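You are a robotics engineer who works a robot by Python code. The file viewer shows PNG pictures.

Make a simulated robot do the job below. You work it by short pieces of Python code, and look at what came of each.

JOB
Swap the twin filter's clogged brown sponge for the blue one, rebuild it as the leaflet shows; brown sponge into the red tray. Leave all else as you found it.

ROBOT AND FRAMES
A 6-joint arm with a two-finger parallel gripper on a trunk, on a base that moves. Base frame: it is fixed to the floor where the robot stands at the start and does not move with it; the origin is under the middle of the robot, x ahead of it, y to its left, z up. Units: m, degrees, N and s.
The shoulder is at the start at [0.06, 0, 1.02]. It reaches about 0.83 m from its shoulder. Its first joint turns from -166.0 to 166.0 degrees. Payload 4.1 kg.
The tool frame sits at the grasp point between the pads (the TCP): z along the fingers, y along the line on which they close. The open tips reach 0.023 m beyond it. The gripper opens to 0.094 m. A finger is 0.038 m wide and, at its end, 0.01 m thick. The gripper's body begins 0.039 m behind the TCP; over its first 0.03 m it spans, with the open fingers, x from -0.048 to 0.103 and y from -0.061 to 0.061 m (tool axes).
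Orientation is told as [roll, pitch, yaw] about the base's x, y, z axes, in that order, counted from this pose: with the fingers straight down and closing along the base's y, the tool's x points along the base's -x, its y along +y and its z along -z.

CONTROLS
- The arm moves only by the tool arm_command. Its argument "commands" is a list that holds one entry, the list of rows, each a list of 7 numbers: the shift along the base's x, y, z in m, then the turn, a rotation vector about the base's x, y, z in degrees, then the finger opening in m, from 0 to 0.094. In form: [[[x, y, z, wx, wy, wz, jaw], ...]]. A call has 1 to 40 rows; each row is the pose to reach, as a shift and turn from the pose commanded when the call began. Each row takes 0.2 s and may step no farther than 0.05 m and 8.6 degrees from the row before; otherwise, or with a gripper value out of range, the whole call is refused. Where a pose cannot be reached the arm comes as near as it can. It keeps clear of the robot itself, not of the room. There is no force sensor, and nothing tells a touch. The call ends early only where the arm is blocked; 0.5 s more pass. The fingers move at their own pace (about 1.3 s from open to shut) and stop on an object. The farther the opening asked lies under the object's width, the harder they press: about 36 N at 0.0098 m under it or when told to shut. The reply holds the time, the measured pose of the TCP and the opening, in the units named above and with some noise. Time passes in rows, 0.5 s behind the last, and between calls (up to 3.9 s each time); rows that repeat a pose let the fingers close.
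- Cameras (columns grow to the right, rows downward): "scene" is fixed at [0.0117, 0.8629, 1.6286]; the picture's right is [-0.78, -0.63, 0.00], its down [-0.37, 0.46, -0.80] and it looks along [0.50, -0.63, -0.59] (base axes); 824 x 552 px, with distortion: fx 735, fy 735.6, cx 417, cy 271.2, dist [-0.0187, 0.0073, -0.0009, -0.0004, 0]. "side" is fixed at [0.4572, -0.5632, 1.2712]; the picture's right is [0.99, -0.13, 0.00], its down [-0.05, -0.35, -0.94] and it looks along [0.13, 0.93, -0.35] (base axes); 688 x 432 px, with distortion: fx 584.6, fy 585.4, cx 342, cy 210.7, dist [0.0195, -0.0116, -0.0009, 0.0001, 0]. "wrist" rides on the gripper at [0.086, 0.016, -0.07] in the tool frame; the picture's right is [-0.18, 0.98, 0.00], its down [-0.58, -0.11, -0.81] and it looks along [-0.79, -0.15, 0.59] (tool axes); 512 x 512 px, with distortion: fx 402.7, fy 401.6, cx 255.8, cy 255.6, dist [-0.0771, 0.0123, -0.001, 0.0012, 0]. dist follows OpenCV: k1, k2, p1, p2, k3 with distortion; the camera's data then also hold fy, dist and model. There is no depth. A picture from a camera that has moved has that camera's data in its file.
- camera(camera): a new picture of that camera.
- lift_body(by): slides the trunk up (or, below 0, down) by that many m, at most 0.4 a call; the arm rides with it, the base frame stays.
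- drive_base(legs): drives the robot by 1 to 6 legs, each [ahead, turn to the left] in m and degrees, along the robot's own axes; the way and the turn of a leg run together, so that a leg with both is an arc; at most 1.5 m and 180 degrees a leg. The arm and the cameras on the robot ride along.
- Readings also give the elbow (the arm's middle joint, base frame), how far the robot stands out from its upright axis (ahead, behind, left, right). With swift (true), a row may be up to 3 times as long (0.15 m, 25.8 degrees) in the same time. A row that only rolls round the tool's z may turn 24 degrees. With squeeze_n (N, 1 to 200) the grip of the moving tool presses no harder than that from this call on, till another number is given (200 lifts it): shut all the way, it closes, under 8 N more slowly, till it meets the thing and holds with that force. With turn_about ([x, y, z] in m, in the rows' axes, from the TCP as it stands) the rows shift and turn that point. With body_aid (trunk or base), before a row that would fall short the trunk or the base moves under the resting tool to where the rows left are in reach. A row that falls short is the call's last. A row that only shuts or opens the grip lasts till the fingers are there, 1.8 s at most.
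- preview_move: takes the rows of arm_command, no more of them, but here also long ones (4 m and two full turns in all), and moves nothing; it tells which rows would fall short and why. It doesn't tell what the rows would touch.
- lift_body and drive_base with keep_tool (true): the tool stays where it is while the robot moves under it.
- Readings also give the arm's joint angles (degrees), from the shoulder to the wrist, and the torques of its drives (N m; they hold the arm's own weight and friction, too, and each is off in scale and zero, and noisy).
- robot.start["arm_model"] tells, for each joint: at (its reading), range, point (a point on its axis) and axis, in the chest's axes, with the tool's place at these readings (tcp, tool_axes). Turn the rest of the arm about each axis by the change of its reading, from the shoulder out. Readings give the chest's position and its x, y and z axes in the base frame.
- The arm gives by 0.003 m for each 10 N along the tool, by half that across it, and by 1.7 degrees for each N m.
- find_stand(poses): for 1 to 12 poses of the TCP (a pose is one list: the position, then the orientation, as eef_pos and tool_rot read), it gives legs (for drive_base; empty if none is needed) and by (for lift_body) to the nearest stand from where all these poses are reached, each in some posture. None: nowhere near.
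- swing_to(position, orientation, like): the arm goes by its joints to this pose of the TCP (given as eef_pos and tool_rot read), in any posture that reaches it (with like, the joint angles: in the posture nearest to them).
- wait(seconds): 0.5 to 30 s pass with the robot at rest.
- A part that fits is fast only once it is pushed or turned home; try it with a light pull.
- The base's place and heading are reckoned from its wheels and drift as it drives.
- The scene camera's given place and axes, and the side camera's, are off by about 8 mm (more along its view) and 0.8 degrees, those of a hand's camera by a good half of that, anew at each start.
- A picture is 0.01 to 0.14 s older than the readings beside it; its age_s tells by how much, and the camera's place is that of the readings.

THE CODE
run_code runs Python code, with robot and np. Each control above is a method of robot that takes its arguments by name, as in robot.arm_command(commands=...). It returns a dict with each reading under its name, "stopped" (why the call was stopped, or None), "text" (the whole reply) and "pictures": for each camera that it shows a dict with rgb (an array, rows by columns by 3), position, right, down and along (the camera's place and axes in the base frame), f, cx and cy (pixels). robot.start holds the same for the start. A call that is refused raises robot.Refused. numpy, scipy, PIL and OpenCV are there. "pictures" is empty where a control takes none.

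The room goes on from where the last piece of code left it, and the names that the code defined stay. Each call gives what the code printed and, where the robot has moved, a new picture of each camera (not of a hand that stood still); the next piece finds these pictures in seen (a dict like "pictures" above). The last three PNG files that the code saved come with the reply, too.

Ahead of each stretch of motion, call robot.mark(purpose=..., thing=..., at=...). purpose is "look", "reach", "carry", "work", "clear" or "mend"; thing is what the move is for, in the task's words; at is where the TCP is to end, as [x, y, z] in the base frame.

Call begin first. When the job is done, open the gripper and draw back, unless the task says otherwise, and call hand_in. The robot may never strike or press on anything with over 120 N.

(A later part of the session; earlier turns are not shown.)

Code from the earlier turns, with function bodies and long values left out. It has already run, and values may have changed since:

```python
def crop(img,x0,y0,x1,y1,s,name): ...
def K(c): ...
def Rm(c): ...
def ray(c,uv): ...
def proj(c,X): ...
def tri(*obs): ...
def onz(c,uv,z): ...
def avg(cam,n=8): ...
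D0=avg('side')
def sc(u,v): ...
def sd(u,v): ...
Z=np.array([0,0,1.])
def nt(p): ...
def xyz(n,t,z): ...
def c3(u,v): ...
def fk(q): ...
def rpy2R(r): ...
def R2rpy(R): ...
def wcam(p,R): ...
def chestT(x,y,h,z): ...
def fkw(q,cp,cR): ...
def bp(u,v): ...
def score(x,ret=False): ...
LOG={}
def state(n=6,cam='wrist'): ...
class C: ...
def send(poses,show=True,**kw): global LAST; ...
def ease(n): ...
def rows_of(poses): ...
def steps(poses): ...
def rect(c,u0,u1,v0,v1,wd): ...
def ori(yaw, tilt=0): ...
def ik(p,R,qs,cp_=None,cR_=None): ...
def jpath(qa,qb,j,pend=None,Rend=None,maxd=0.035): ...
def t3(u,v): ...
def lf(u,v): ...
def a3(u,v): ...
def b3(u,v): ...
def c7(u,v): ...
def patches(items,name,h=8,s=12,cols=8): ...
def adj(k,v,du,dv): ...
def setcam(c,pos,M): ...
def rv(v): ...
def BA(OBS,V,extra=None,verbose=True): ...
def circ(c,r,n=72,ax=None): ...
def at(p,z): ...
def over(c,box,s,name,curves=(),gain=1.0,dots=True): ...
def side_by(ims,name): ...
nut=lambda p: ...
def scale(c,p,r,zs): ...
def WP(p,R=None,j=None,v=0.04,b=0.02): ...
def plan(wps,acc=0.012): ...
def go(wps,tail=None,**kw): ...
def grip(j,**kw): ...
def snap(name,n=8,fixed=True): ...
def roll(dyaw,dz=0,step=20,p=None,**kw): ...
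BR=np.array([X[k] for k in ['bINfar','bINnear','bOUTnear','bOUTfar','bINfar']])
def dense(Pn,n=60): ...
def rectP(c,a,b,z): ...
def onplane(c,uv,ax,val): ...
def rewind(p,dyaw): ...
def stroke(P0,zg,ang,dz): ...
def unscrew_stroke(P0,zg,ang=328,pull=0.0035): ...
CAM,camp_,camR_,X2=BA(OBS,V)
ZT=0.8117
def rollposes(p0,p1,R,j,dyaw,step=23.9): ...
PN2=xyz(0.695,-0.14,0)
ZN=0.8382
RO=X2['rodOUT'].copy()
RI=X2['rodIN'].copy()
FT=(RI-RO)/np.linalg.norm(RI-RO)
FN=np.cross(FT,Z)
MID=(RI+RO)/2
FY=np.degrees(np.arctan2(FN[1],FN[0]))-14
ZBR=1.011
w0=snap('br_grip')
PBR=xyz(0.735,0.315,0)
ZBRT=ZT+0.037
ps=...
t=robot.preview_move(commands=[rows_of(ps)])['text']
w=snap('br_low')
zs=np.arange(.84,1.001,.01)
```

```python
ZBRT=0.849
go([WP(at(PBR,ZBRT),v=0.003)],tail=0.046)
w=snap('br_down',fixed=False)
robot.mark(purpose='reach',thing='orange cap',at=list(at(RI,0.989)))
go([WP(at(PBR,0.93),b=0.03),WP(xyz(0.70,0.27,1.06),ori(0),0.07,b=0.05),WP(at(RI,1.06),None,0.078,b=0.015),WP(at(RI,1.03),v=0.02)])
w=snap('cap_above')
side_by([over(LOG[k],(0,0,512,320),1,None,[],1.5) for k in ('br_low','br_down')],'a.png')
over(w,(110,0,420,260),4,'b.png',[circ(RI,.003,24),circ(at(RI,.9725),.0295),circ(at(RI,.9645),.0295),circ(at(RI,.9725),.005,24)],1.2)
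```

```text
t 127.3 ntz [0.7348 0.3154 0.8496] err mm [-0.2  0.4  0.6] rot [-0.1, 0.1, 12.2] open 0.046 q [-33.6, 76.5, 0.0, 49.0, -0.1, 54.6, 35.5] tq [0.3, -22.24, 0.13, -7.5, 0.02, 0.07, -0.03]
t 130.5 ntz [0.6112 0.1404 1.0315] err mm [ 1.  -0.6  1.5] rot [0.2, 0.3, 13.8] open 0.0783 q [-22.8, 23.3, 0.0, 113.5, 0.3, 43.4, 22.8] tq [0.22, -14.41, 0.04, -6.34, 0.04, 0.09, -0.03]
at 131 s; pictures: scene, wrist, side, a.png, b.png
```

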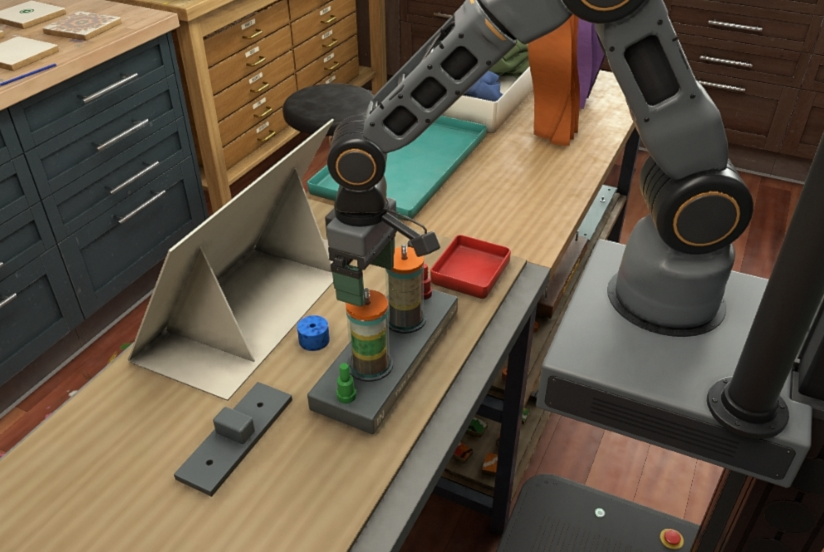

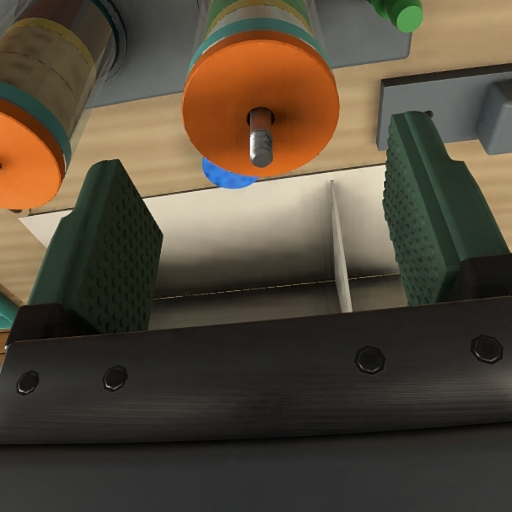

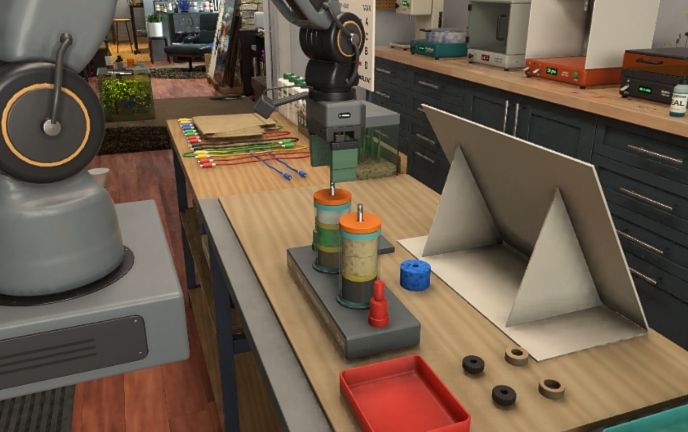

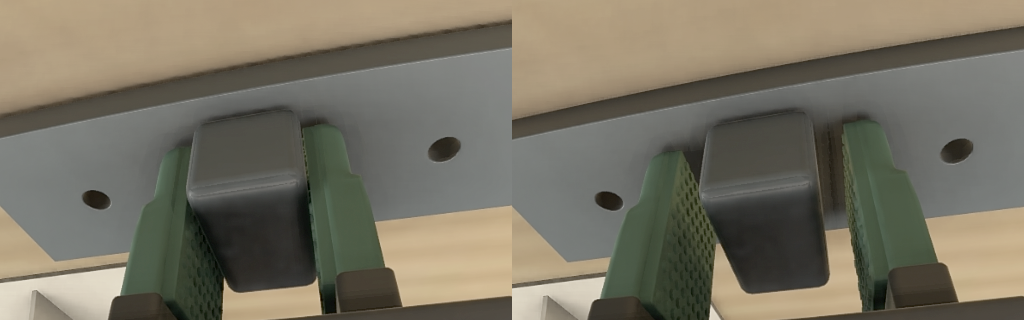

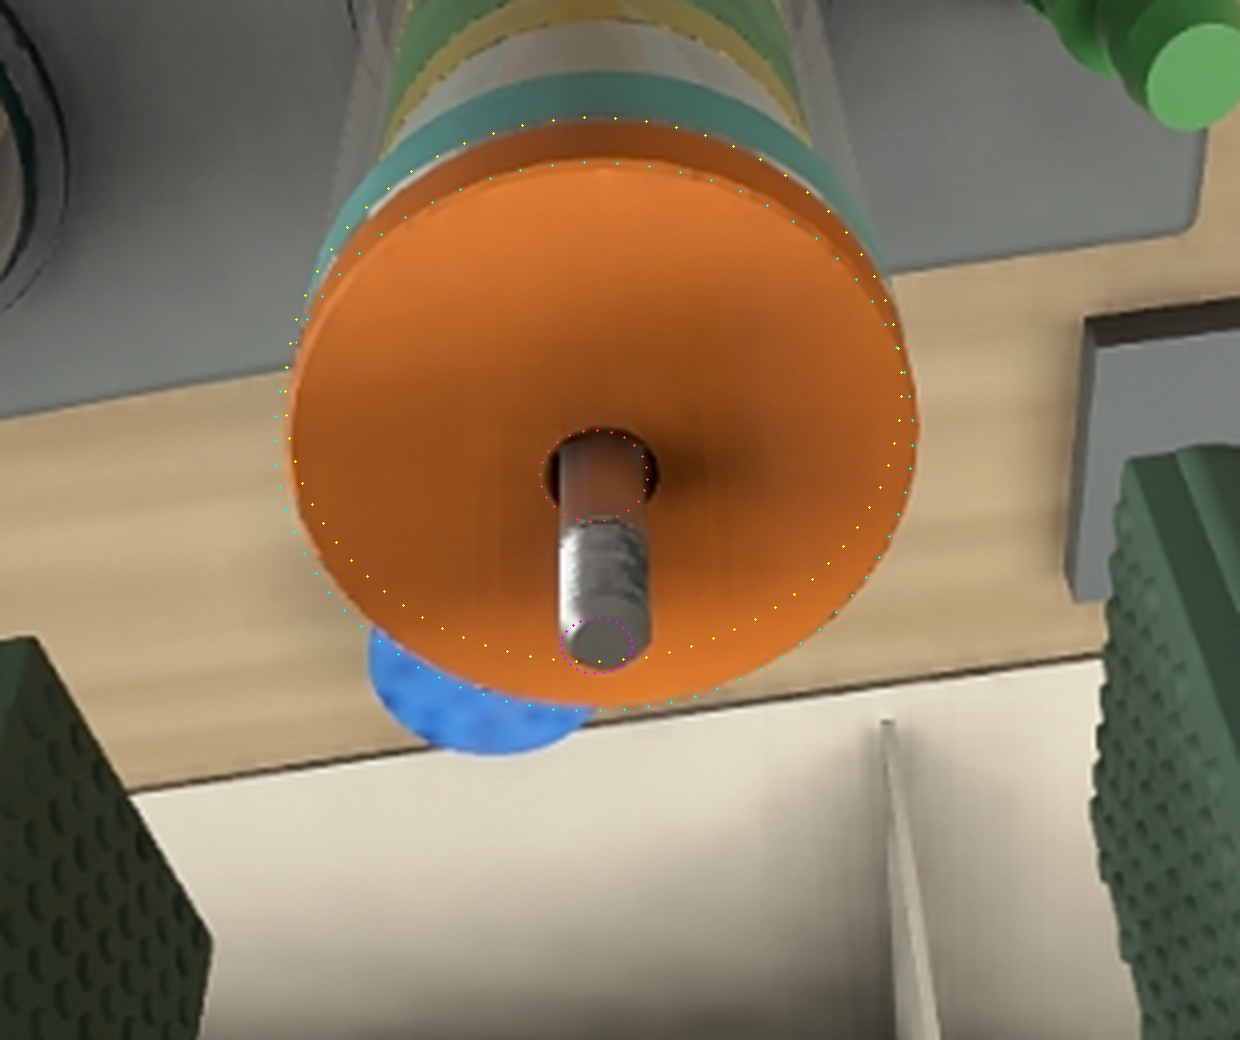

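```python
ZCAP=0.9885
go([WP(at(RI,ZCAP),None,0.074,v=0.015)],tail=0.0,squeeze_n=20)
w0=snap('cap_grip')
robot.mark(purpose='carry',thing='orange cap',at=list(xyz(0.55,0.455,0.837)))
go([WP(at(RI,ZCAP+0.008),v=0.003)])
w=snap('cap_lift')
side_by([over(w0['D'],(290,150,410,320),5,None,[],1.3),over(w['D'],(290,150,410,320),5,None,[],1.3)],'a.png')
side_by([over(k,(100,0,420,320),2,None,[],1.3) for k in (w0,w)],'b.png')
```

```text
t 133.1 ntz [0.6108 0.1403 0.9895] err mm [ 0.6 -0.7  1. ] rot [0.1, 0.3, 13.8] open 0.0575 q [-22.9, 28.7, 0.0, 114.0, 0.3, 37.4, 22.9] tq [0.08, -14.48, -0.16, -5.93, 0.0, 0.05, 0.04]
t 134.2 ntz [0.6082 0.1399 0.9977] err mm [-2.  -1.1  1.2] rot [0.1, 0.3, 13.8] open 0.0575 q [-22.8, 27.5, 0.0, 114.2, 0.4, 38.5, 22.8] tq [0.31, -14.02, -0.02, -5.83, -0.11, 0.21, 0.02]
at 134 s; pictures: scene, wrist, side, a.png, b.png
```

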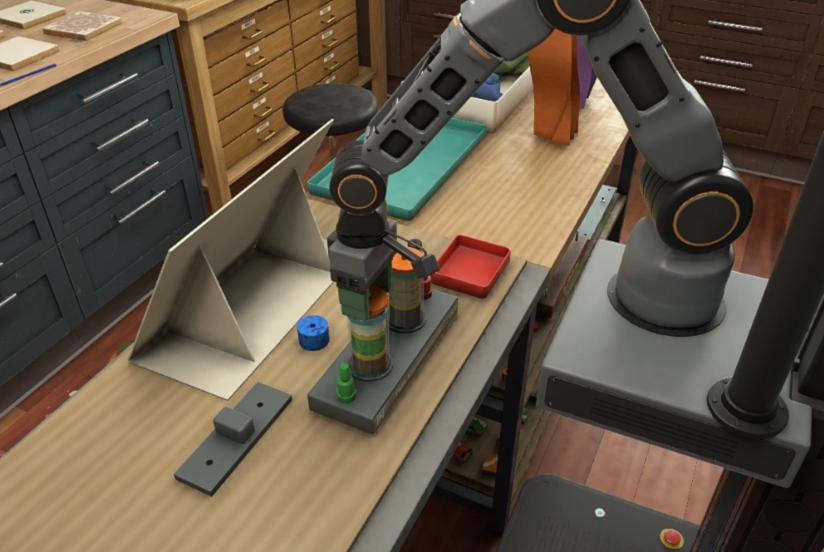

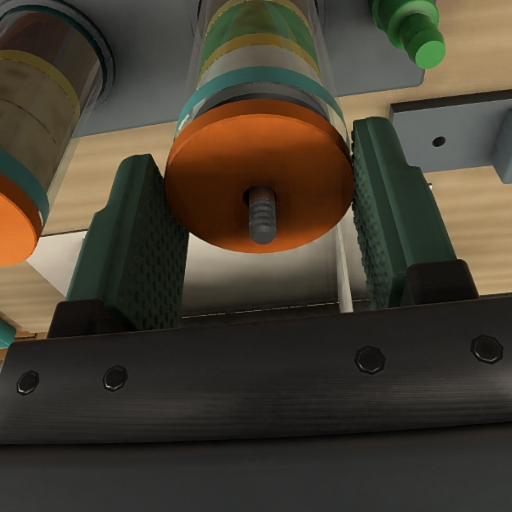

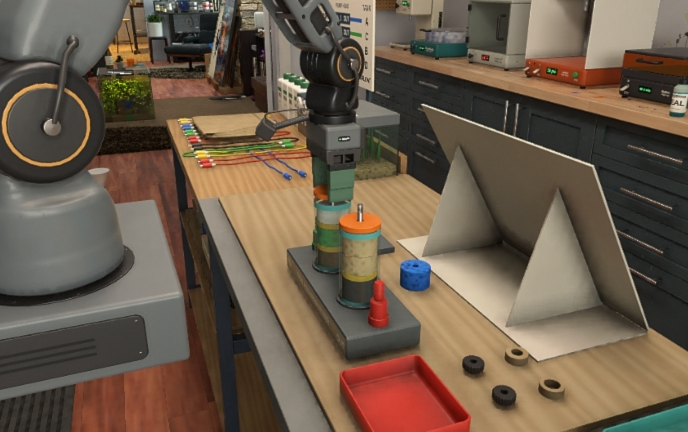

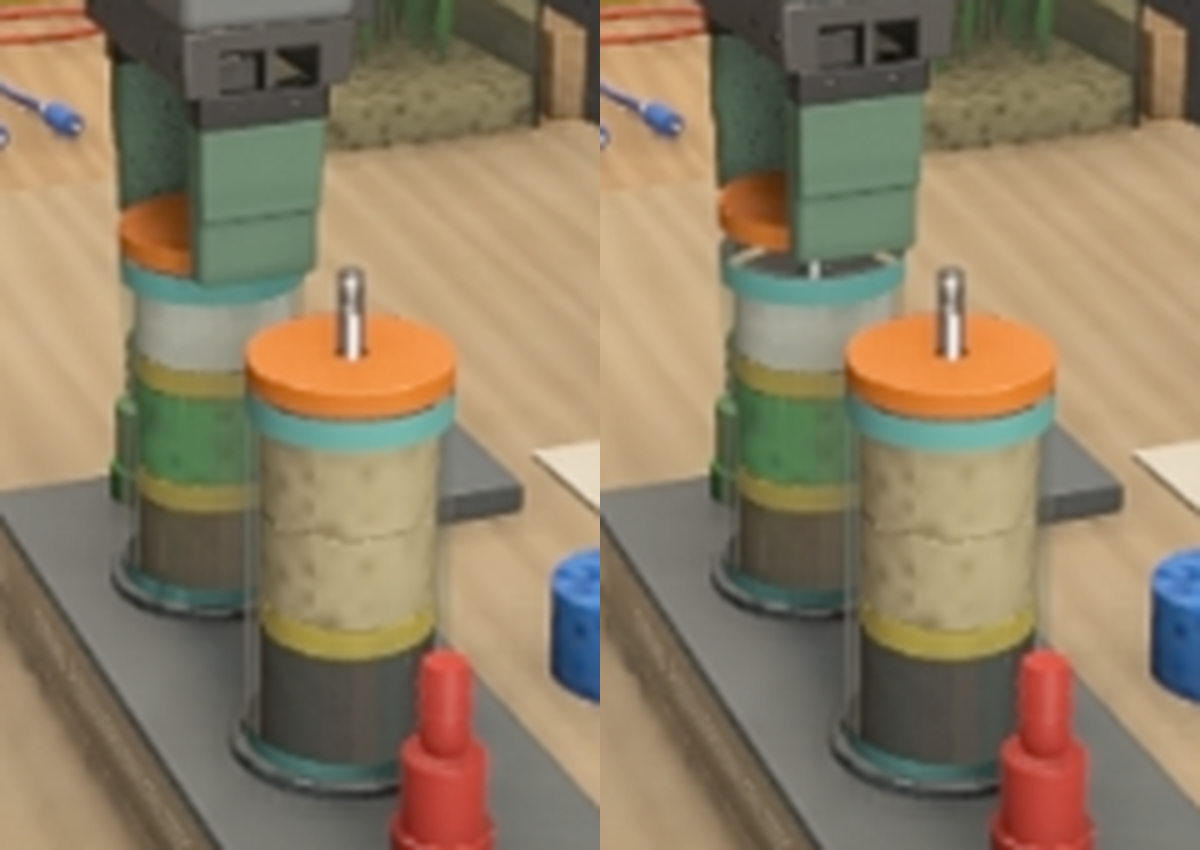

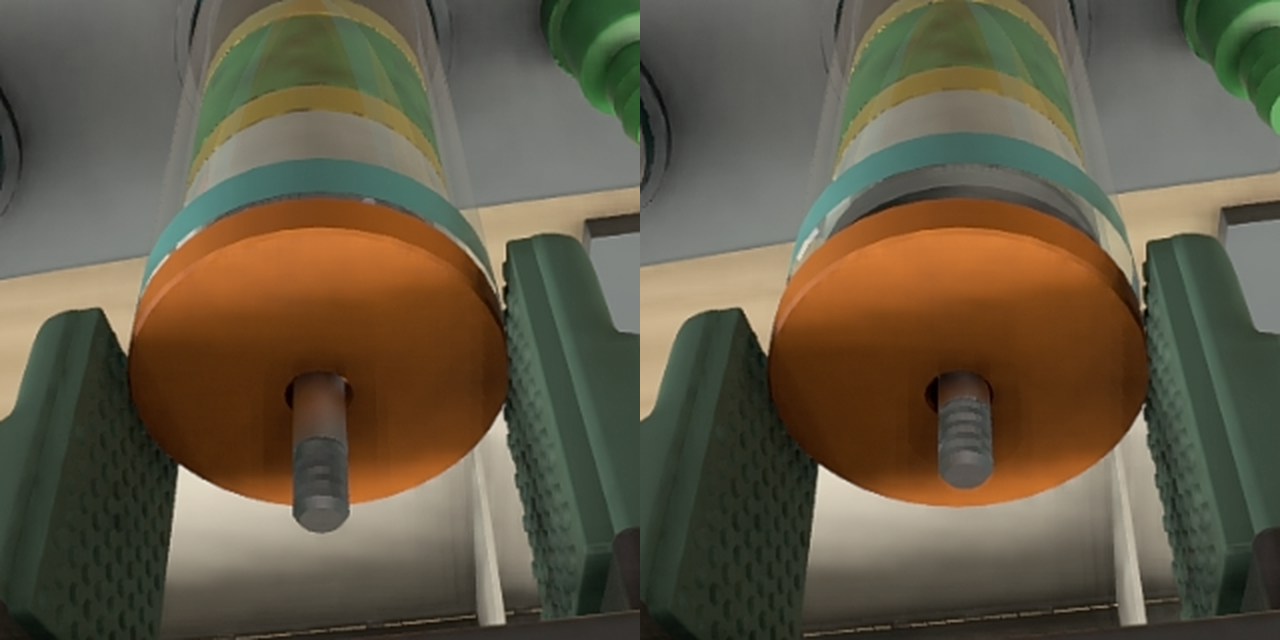

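```python
PCAP=xyz(0.56,0.465,0);ZCAPT=ZT+0.0237
go([WP(at(RI,1.03),v=0.012,b=0.002),WP(at(RI,1.06),b=0.02),WP(xyz(0.575,0.38,1.03),ori(5),b=0.06),WP(at(PCAP,0.93),ori(10),b=0.03),WP(at(PCAP,0.855),v=0.03,b=0.005),WP(at(PCAP,ZCAPT),v=0.006)],tail=0.074)
w=snap('cap_down',fixed=False)
robot.mark(purpose='reach',thing='clear tube',at=list(at(RI,0.966)))
go([WP(at(PCAP,0.92),b=0.03),WP(xyz(0.58,0.34,1.05),ori(5),b=0.06),WP(at(RI,1.06),ori(0),0.078,b=0.02),WP(at(RI,1.025),v=0.02)])
w=snap('tube_above')
side_by([over(LOG[k],(100,60,420,320),2,None,[],1.3) for k in ('cap_lift','cap_down')],'a.png')
over(w,(110,0,420,260),4,'b.png',[circ(RI,.003,24),circ(at(RI,.9645),.029),circ(at(RI,.9645),.0265),circ(at(RI,.95),.0248)],1.2)
```

```text
t 139.1 ntz [0.5595 0.4635 0.8371] err mm [-0.5 -1.5  1.7] rot [-0.2, 0.3, 23.8] open 0.0737 q [-55.7, 74.0, 0.0, 56.9, 0.0, 49.3, 45.9] tq [0.69, -22.88, 0.18, -6.52, 0.07, -0.03, -0.05]
t 142.8 ntz [0.6112 0.1397 1.0258] err mm [ 1.  -1.3  0.8] rot [0.2, 0.1, 14.2] open 0.0773 q [-22.9, 23.9, 0.0, 113.5, 0.3, 42.6, 22.4] tq [-0.11, -13.69, -0.13, -6.52, 0.01, 0.14, 0.04]
at 143 s; pictures: scene, wrist, side, a.png, b.png
```

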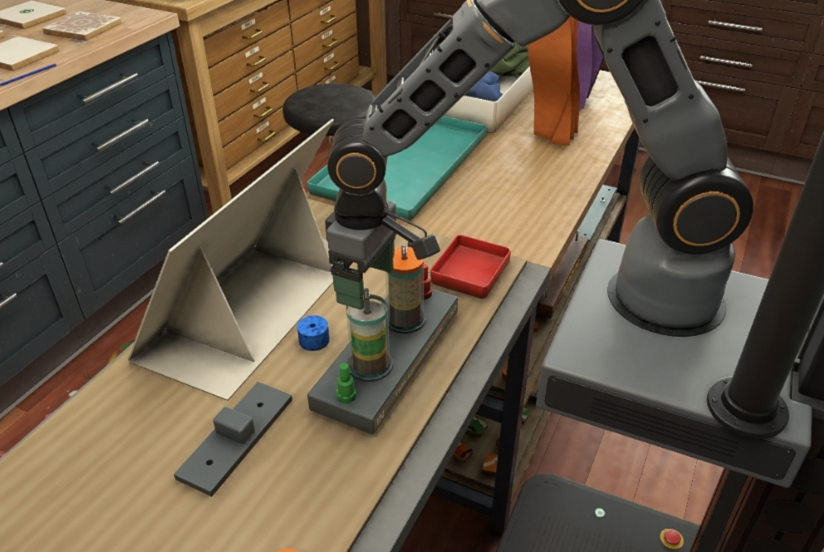

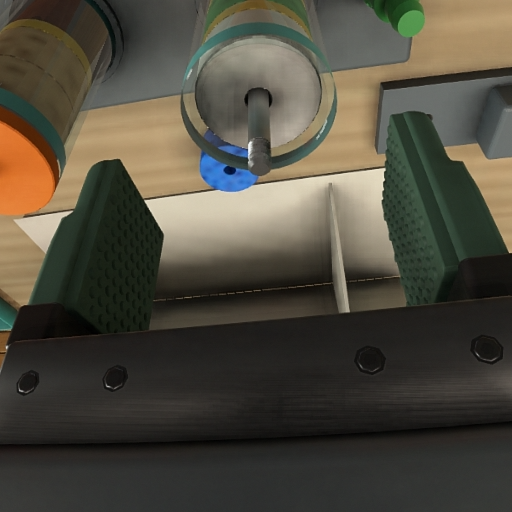

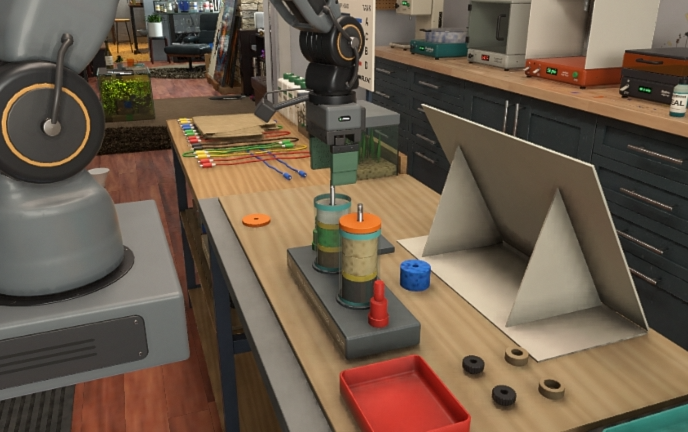

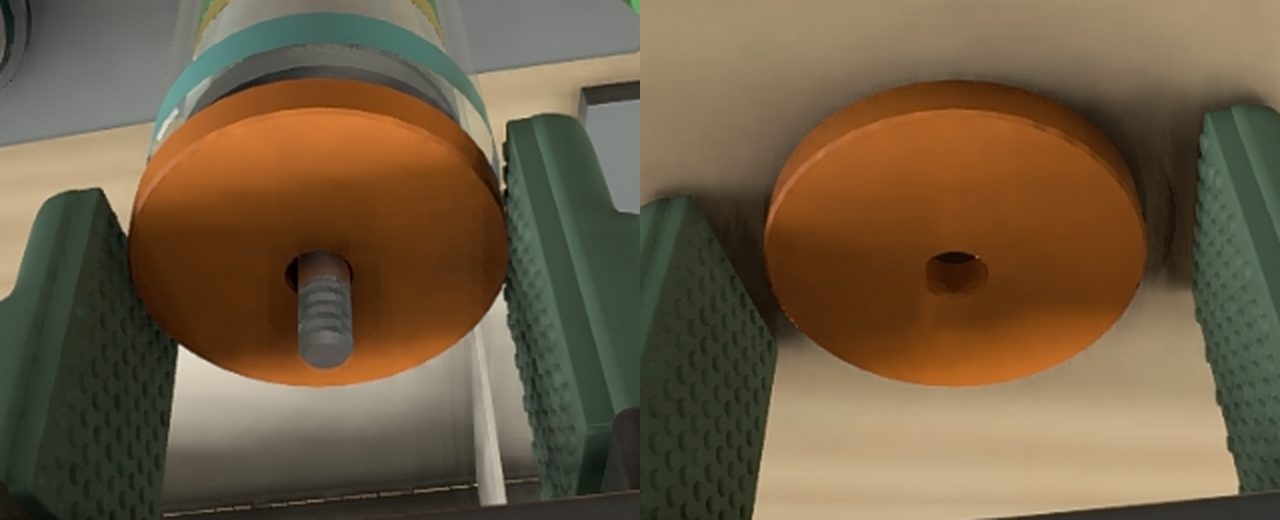

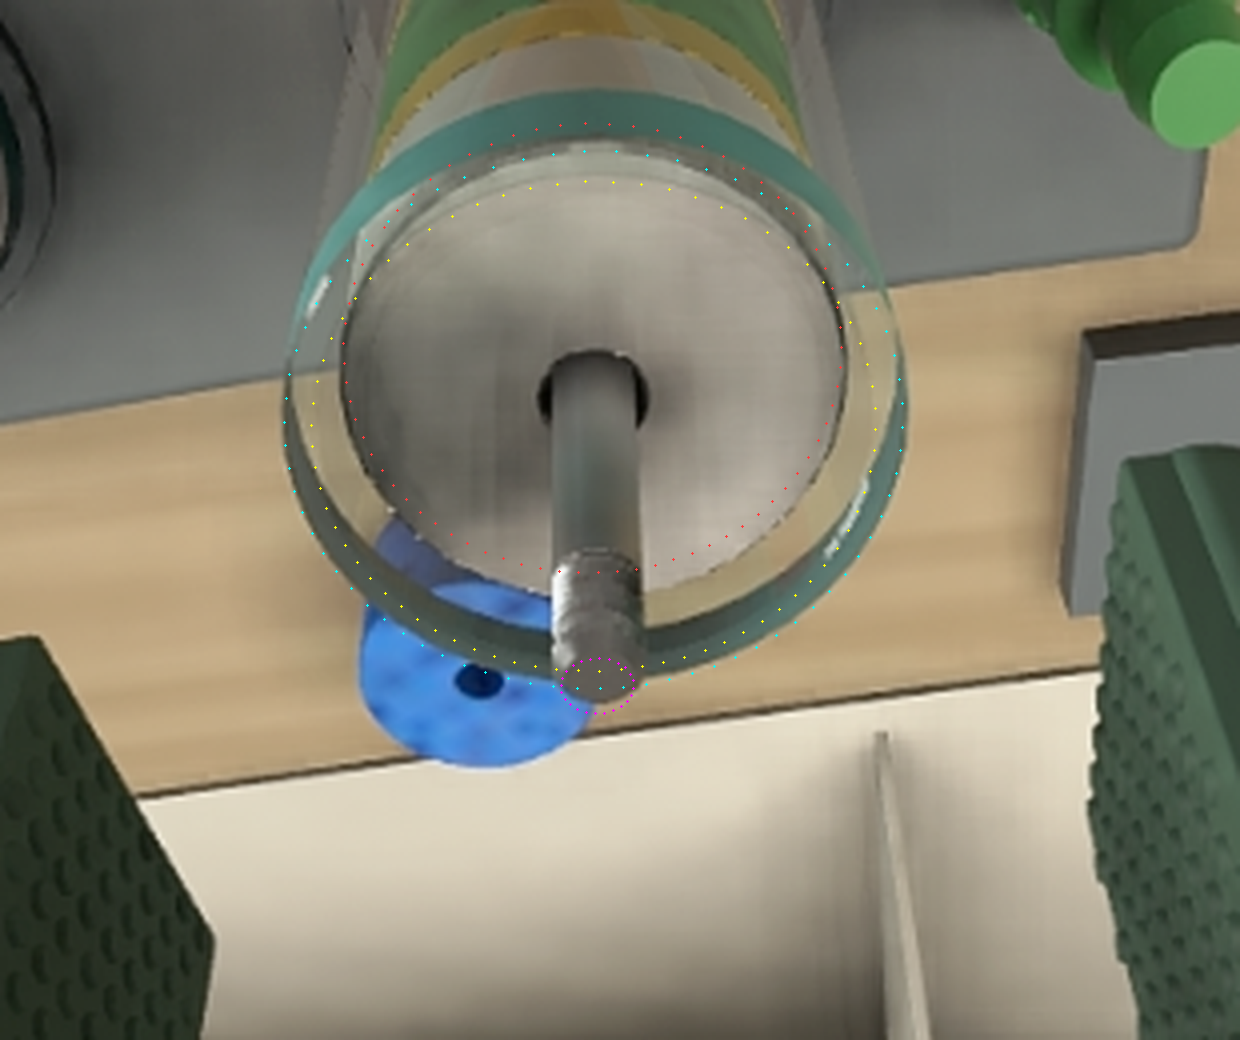

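```python
ZTU=0.967
go([WP(at(RI,ZTU),None,0.074,v=0.02)],tail=0.0,squeeze_n=25)
w0=snap('tube_grip')
robot.mark(purpose='carry',thing='clear tube',at=list(xyz(0.645,0.415,0.93)))
go([WP(at(RI,ZTU+0.005),v=0.003)])
w=snap('tube_lift')
side_by([over(w0['D'],(290,150,410,320),5,None,[],1.3),over(w['D'],(290,150,410,320),5,None,[],1.3)],'a.png')
side_by([over(k['S'],(320,270,420,400),6,None,[],1.3) for k in (w0,w)],'b.png')
```

```text
t 145.5 ntz [0.6103 0.1394 0.9683] err mm [ 0.1 -1.6  1.3] rot [0.0, 0.2, 14.0] open 0.0584 q [-22.9, 31.5, 0.0, 114.1, 0.1, 34.6, 22.8] tq [0.13, -14.94, -0.26, -5.4, 0.03, -0.01, -0.04]
t 146.4 ntz [0.6115 0.1417 0.9722] err mm [1.3 0.7 0.2] rot [0.0, 0.2, 14.0] open 0.0584 q [-23.0, 31.0, 0.0, 114.1, 0.2, 35.1, 22.9] tq [0.52, -15.44, 0.06, -5.68, 0.11, 0.12, -0.06]
at 146 s; pictures: scene, wrist, side, a.png, b.png
```

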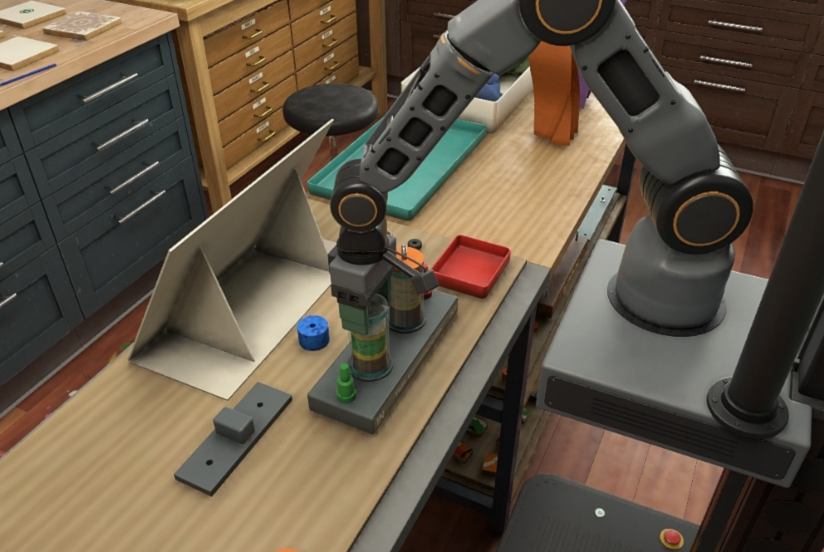

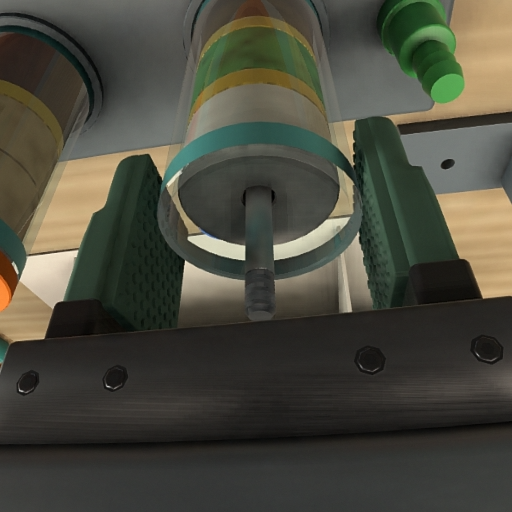

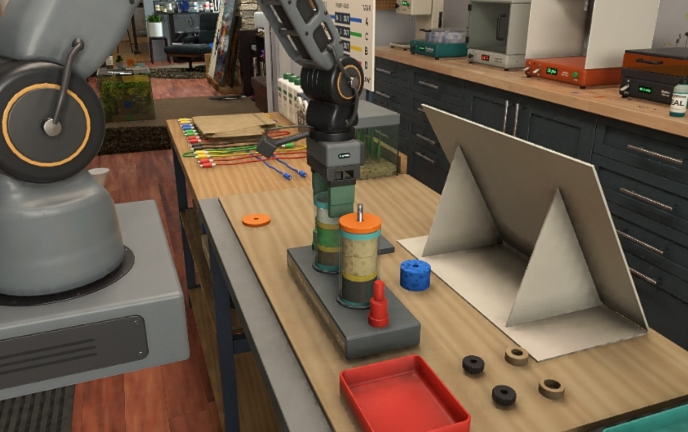

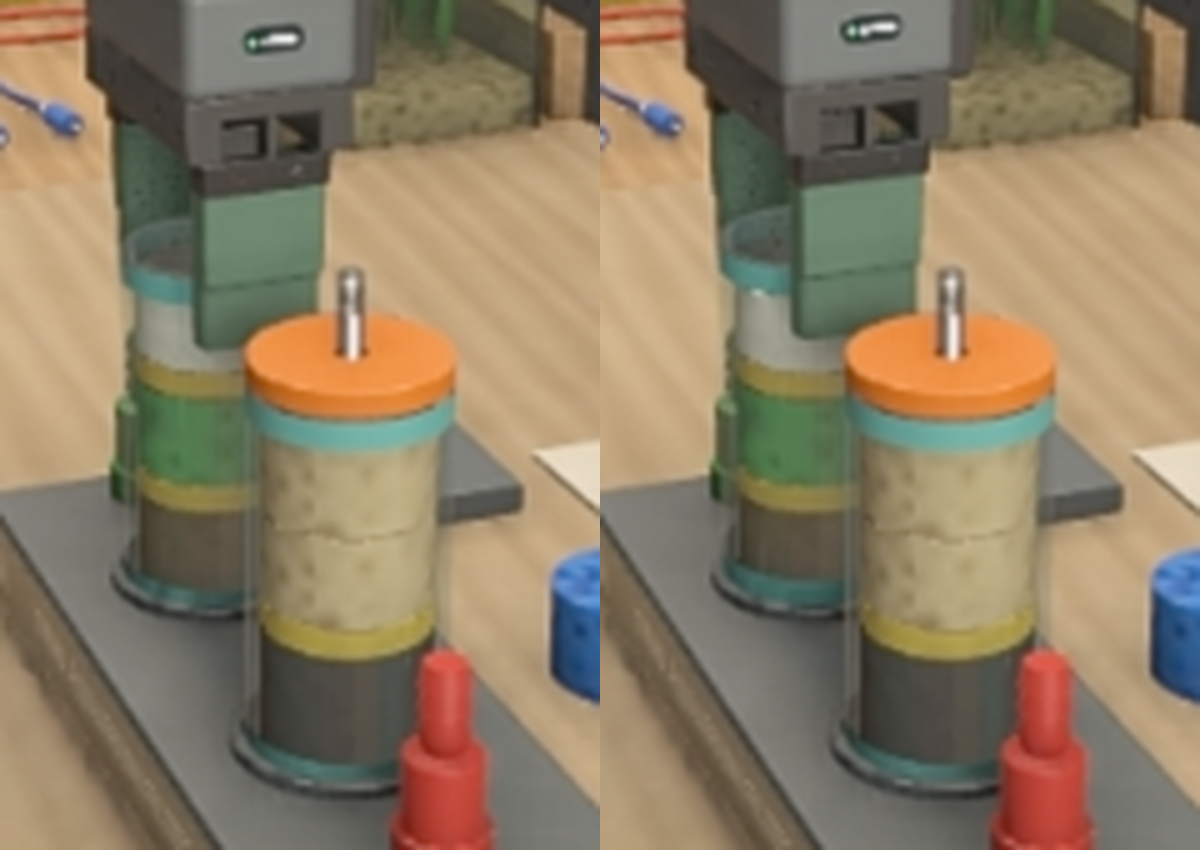

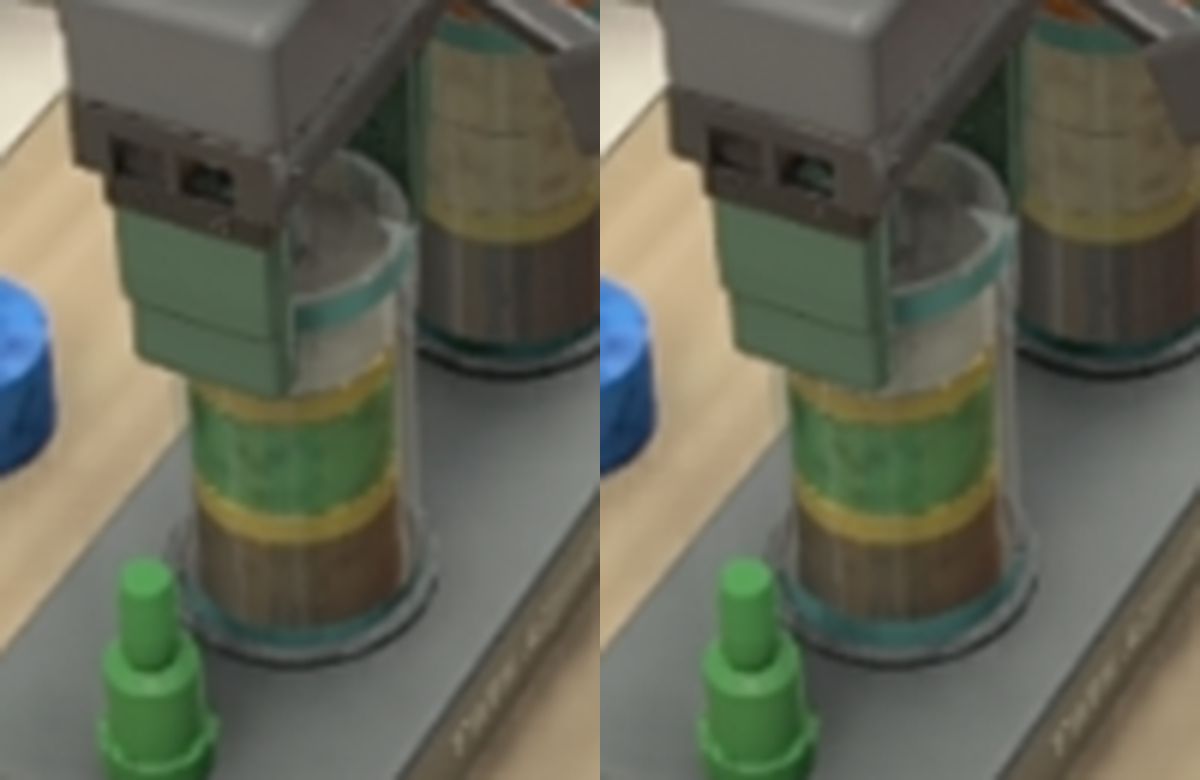

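```python
go([WP(at(RI,1.135),v=0.02)])
w=snap('tube_up')
zs=np.arange(.84,1.141,.01)
side_by([over(w['D'],(300,90,380,290),6,None,[scale(CAM['D'],RI,.025,zs[:17]),circ(at(RI,1.135-.12),.029),circ(at(RI,1.135-.0025),.029)],1.3),over(w['S'],(320,190,420,390),6,None,[scale(CAM['S'],RI,.025,zs[:17]),circ(at(RI,1.015),.029)],1.3)],'a.png')
```

```text
t 148.7 ntz [0.6088 0.1413 1.1361] err mm [-1.4  0.3  1.1] rot [0.0, 0.2, 14.0] open 0.0584 q [-23.1, 12.8, 0.0, 107.6, 0.1, 59.7, 23.1] tq [-0.19, -12.32, -0.05, -8.16, -0.04, -0.02, 0.02]
at 149 s; pictures: scene, wrist, side, a.png
```

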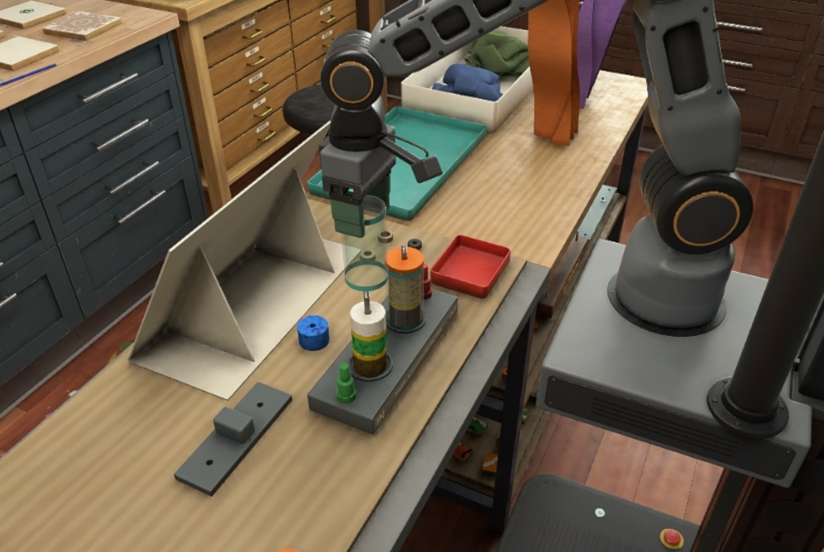

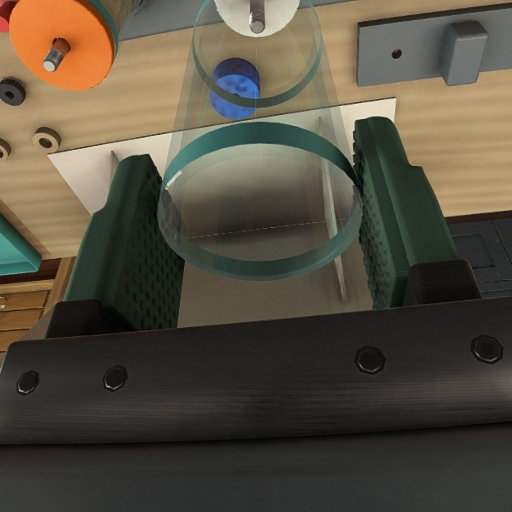

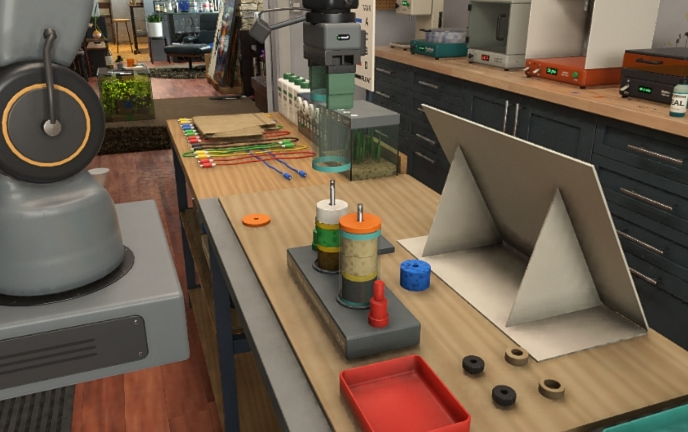

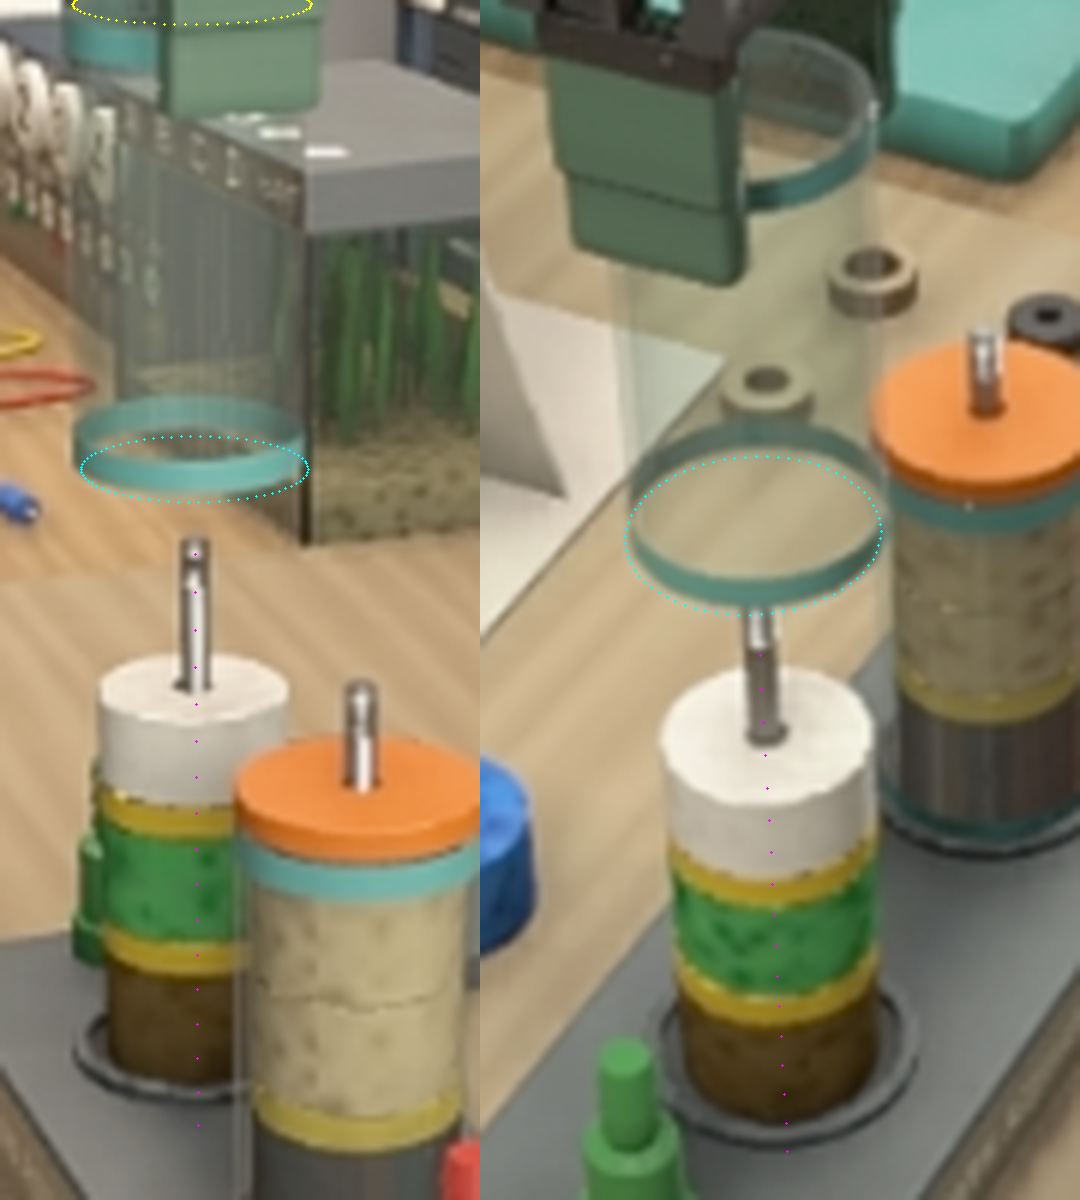

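```python
def boxP(x0,x1,y0,y1,z0,z1,n=14):
    e=[]
    for y in (y0,y1):
        for z in (z0,z1): e.append(np.linspace((x0,y,z),(x1,y,z),n))
    for x in (x0,x1):
        for z in (z0,z1): e.append(np.linspace((x,y0,z),(x,y1,z),n))
        for y in (y0,y1): e.append(np.linspace((x,y,z0),(x,y,z1),n))
    return np.concatenate(e)
HAND=[(-.0255,.0255,-.055,.055,-.055,-.039),(-.027,.027,-.055,.055,-.088,-.055),(-.048,-.027,-.02,.02,-.085,-.047),(.075,.103,.002,.030,-.090,-.060)]
def handcurves(p,R): return [p+boxP(*b)@R.T for b in HAND]
c=setcam(D0,CAM['D']['position'],Rm(CAM['D']))
i1=over(c,(70,170,300,390),4,None,handcurves(np.array([0.417,-0.1054,0.9967]),rpy2R([0,0,0])),1.3)
k=LOG['n2_s5'];i2=over(k['D'],(310,90,420,220),6,None,handcurves(*k['cmd']),1.3)
side_by([i1,i2],'a.png')
k=LOG['A'];i1=over(setcam(LOG['A_d'],CAM['D']['position'],Rm(CAM['D'])),(350,0,490,110),6,None,handcurves(*k['cmd']),1.3)
i2=over(setcam(LOG['A_s'],CAM['S']['position'],Rm(CAM['S'])),(240,60,380,210),5,None,handcurves(*k['cmd']),1.3)
side_by([i1,i2],'b.png')
```

```text
at 149 s; pictures: a.png, b.png
```

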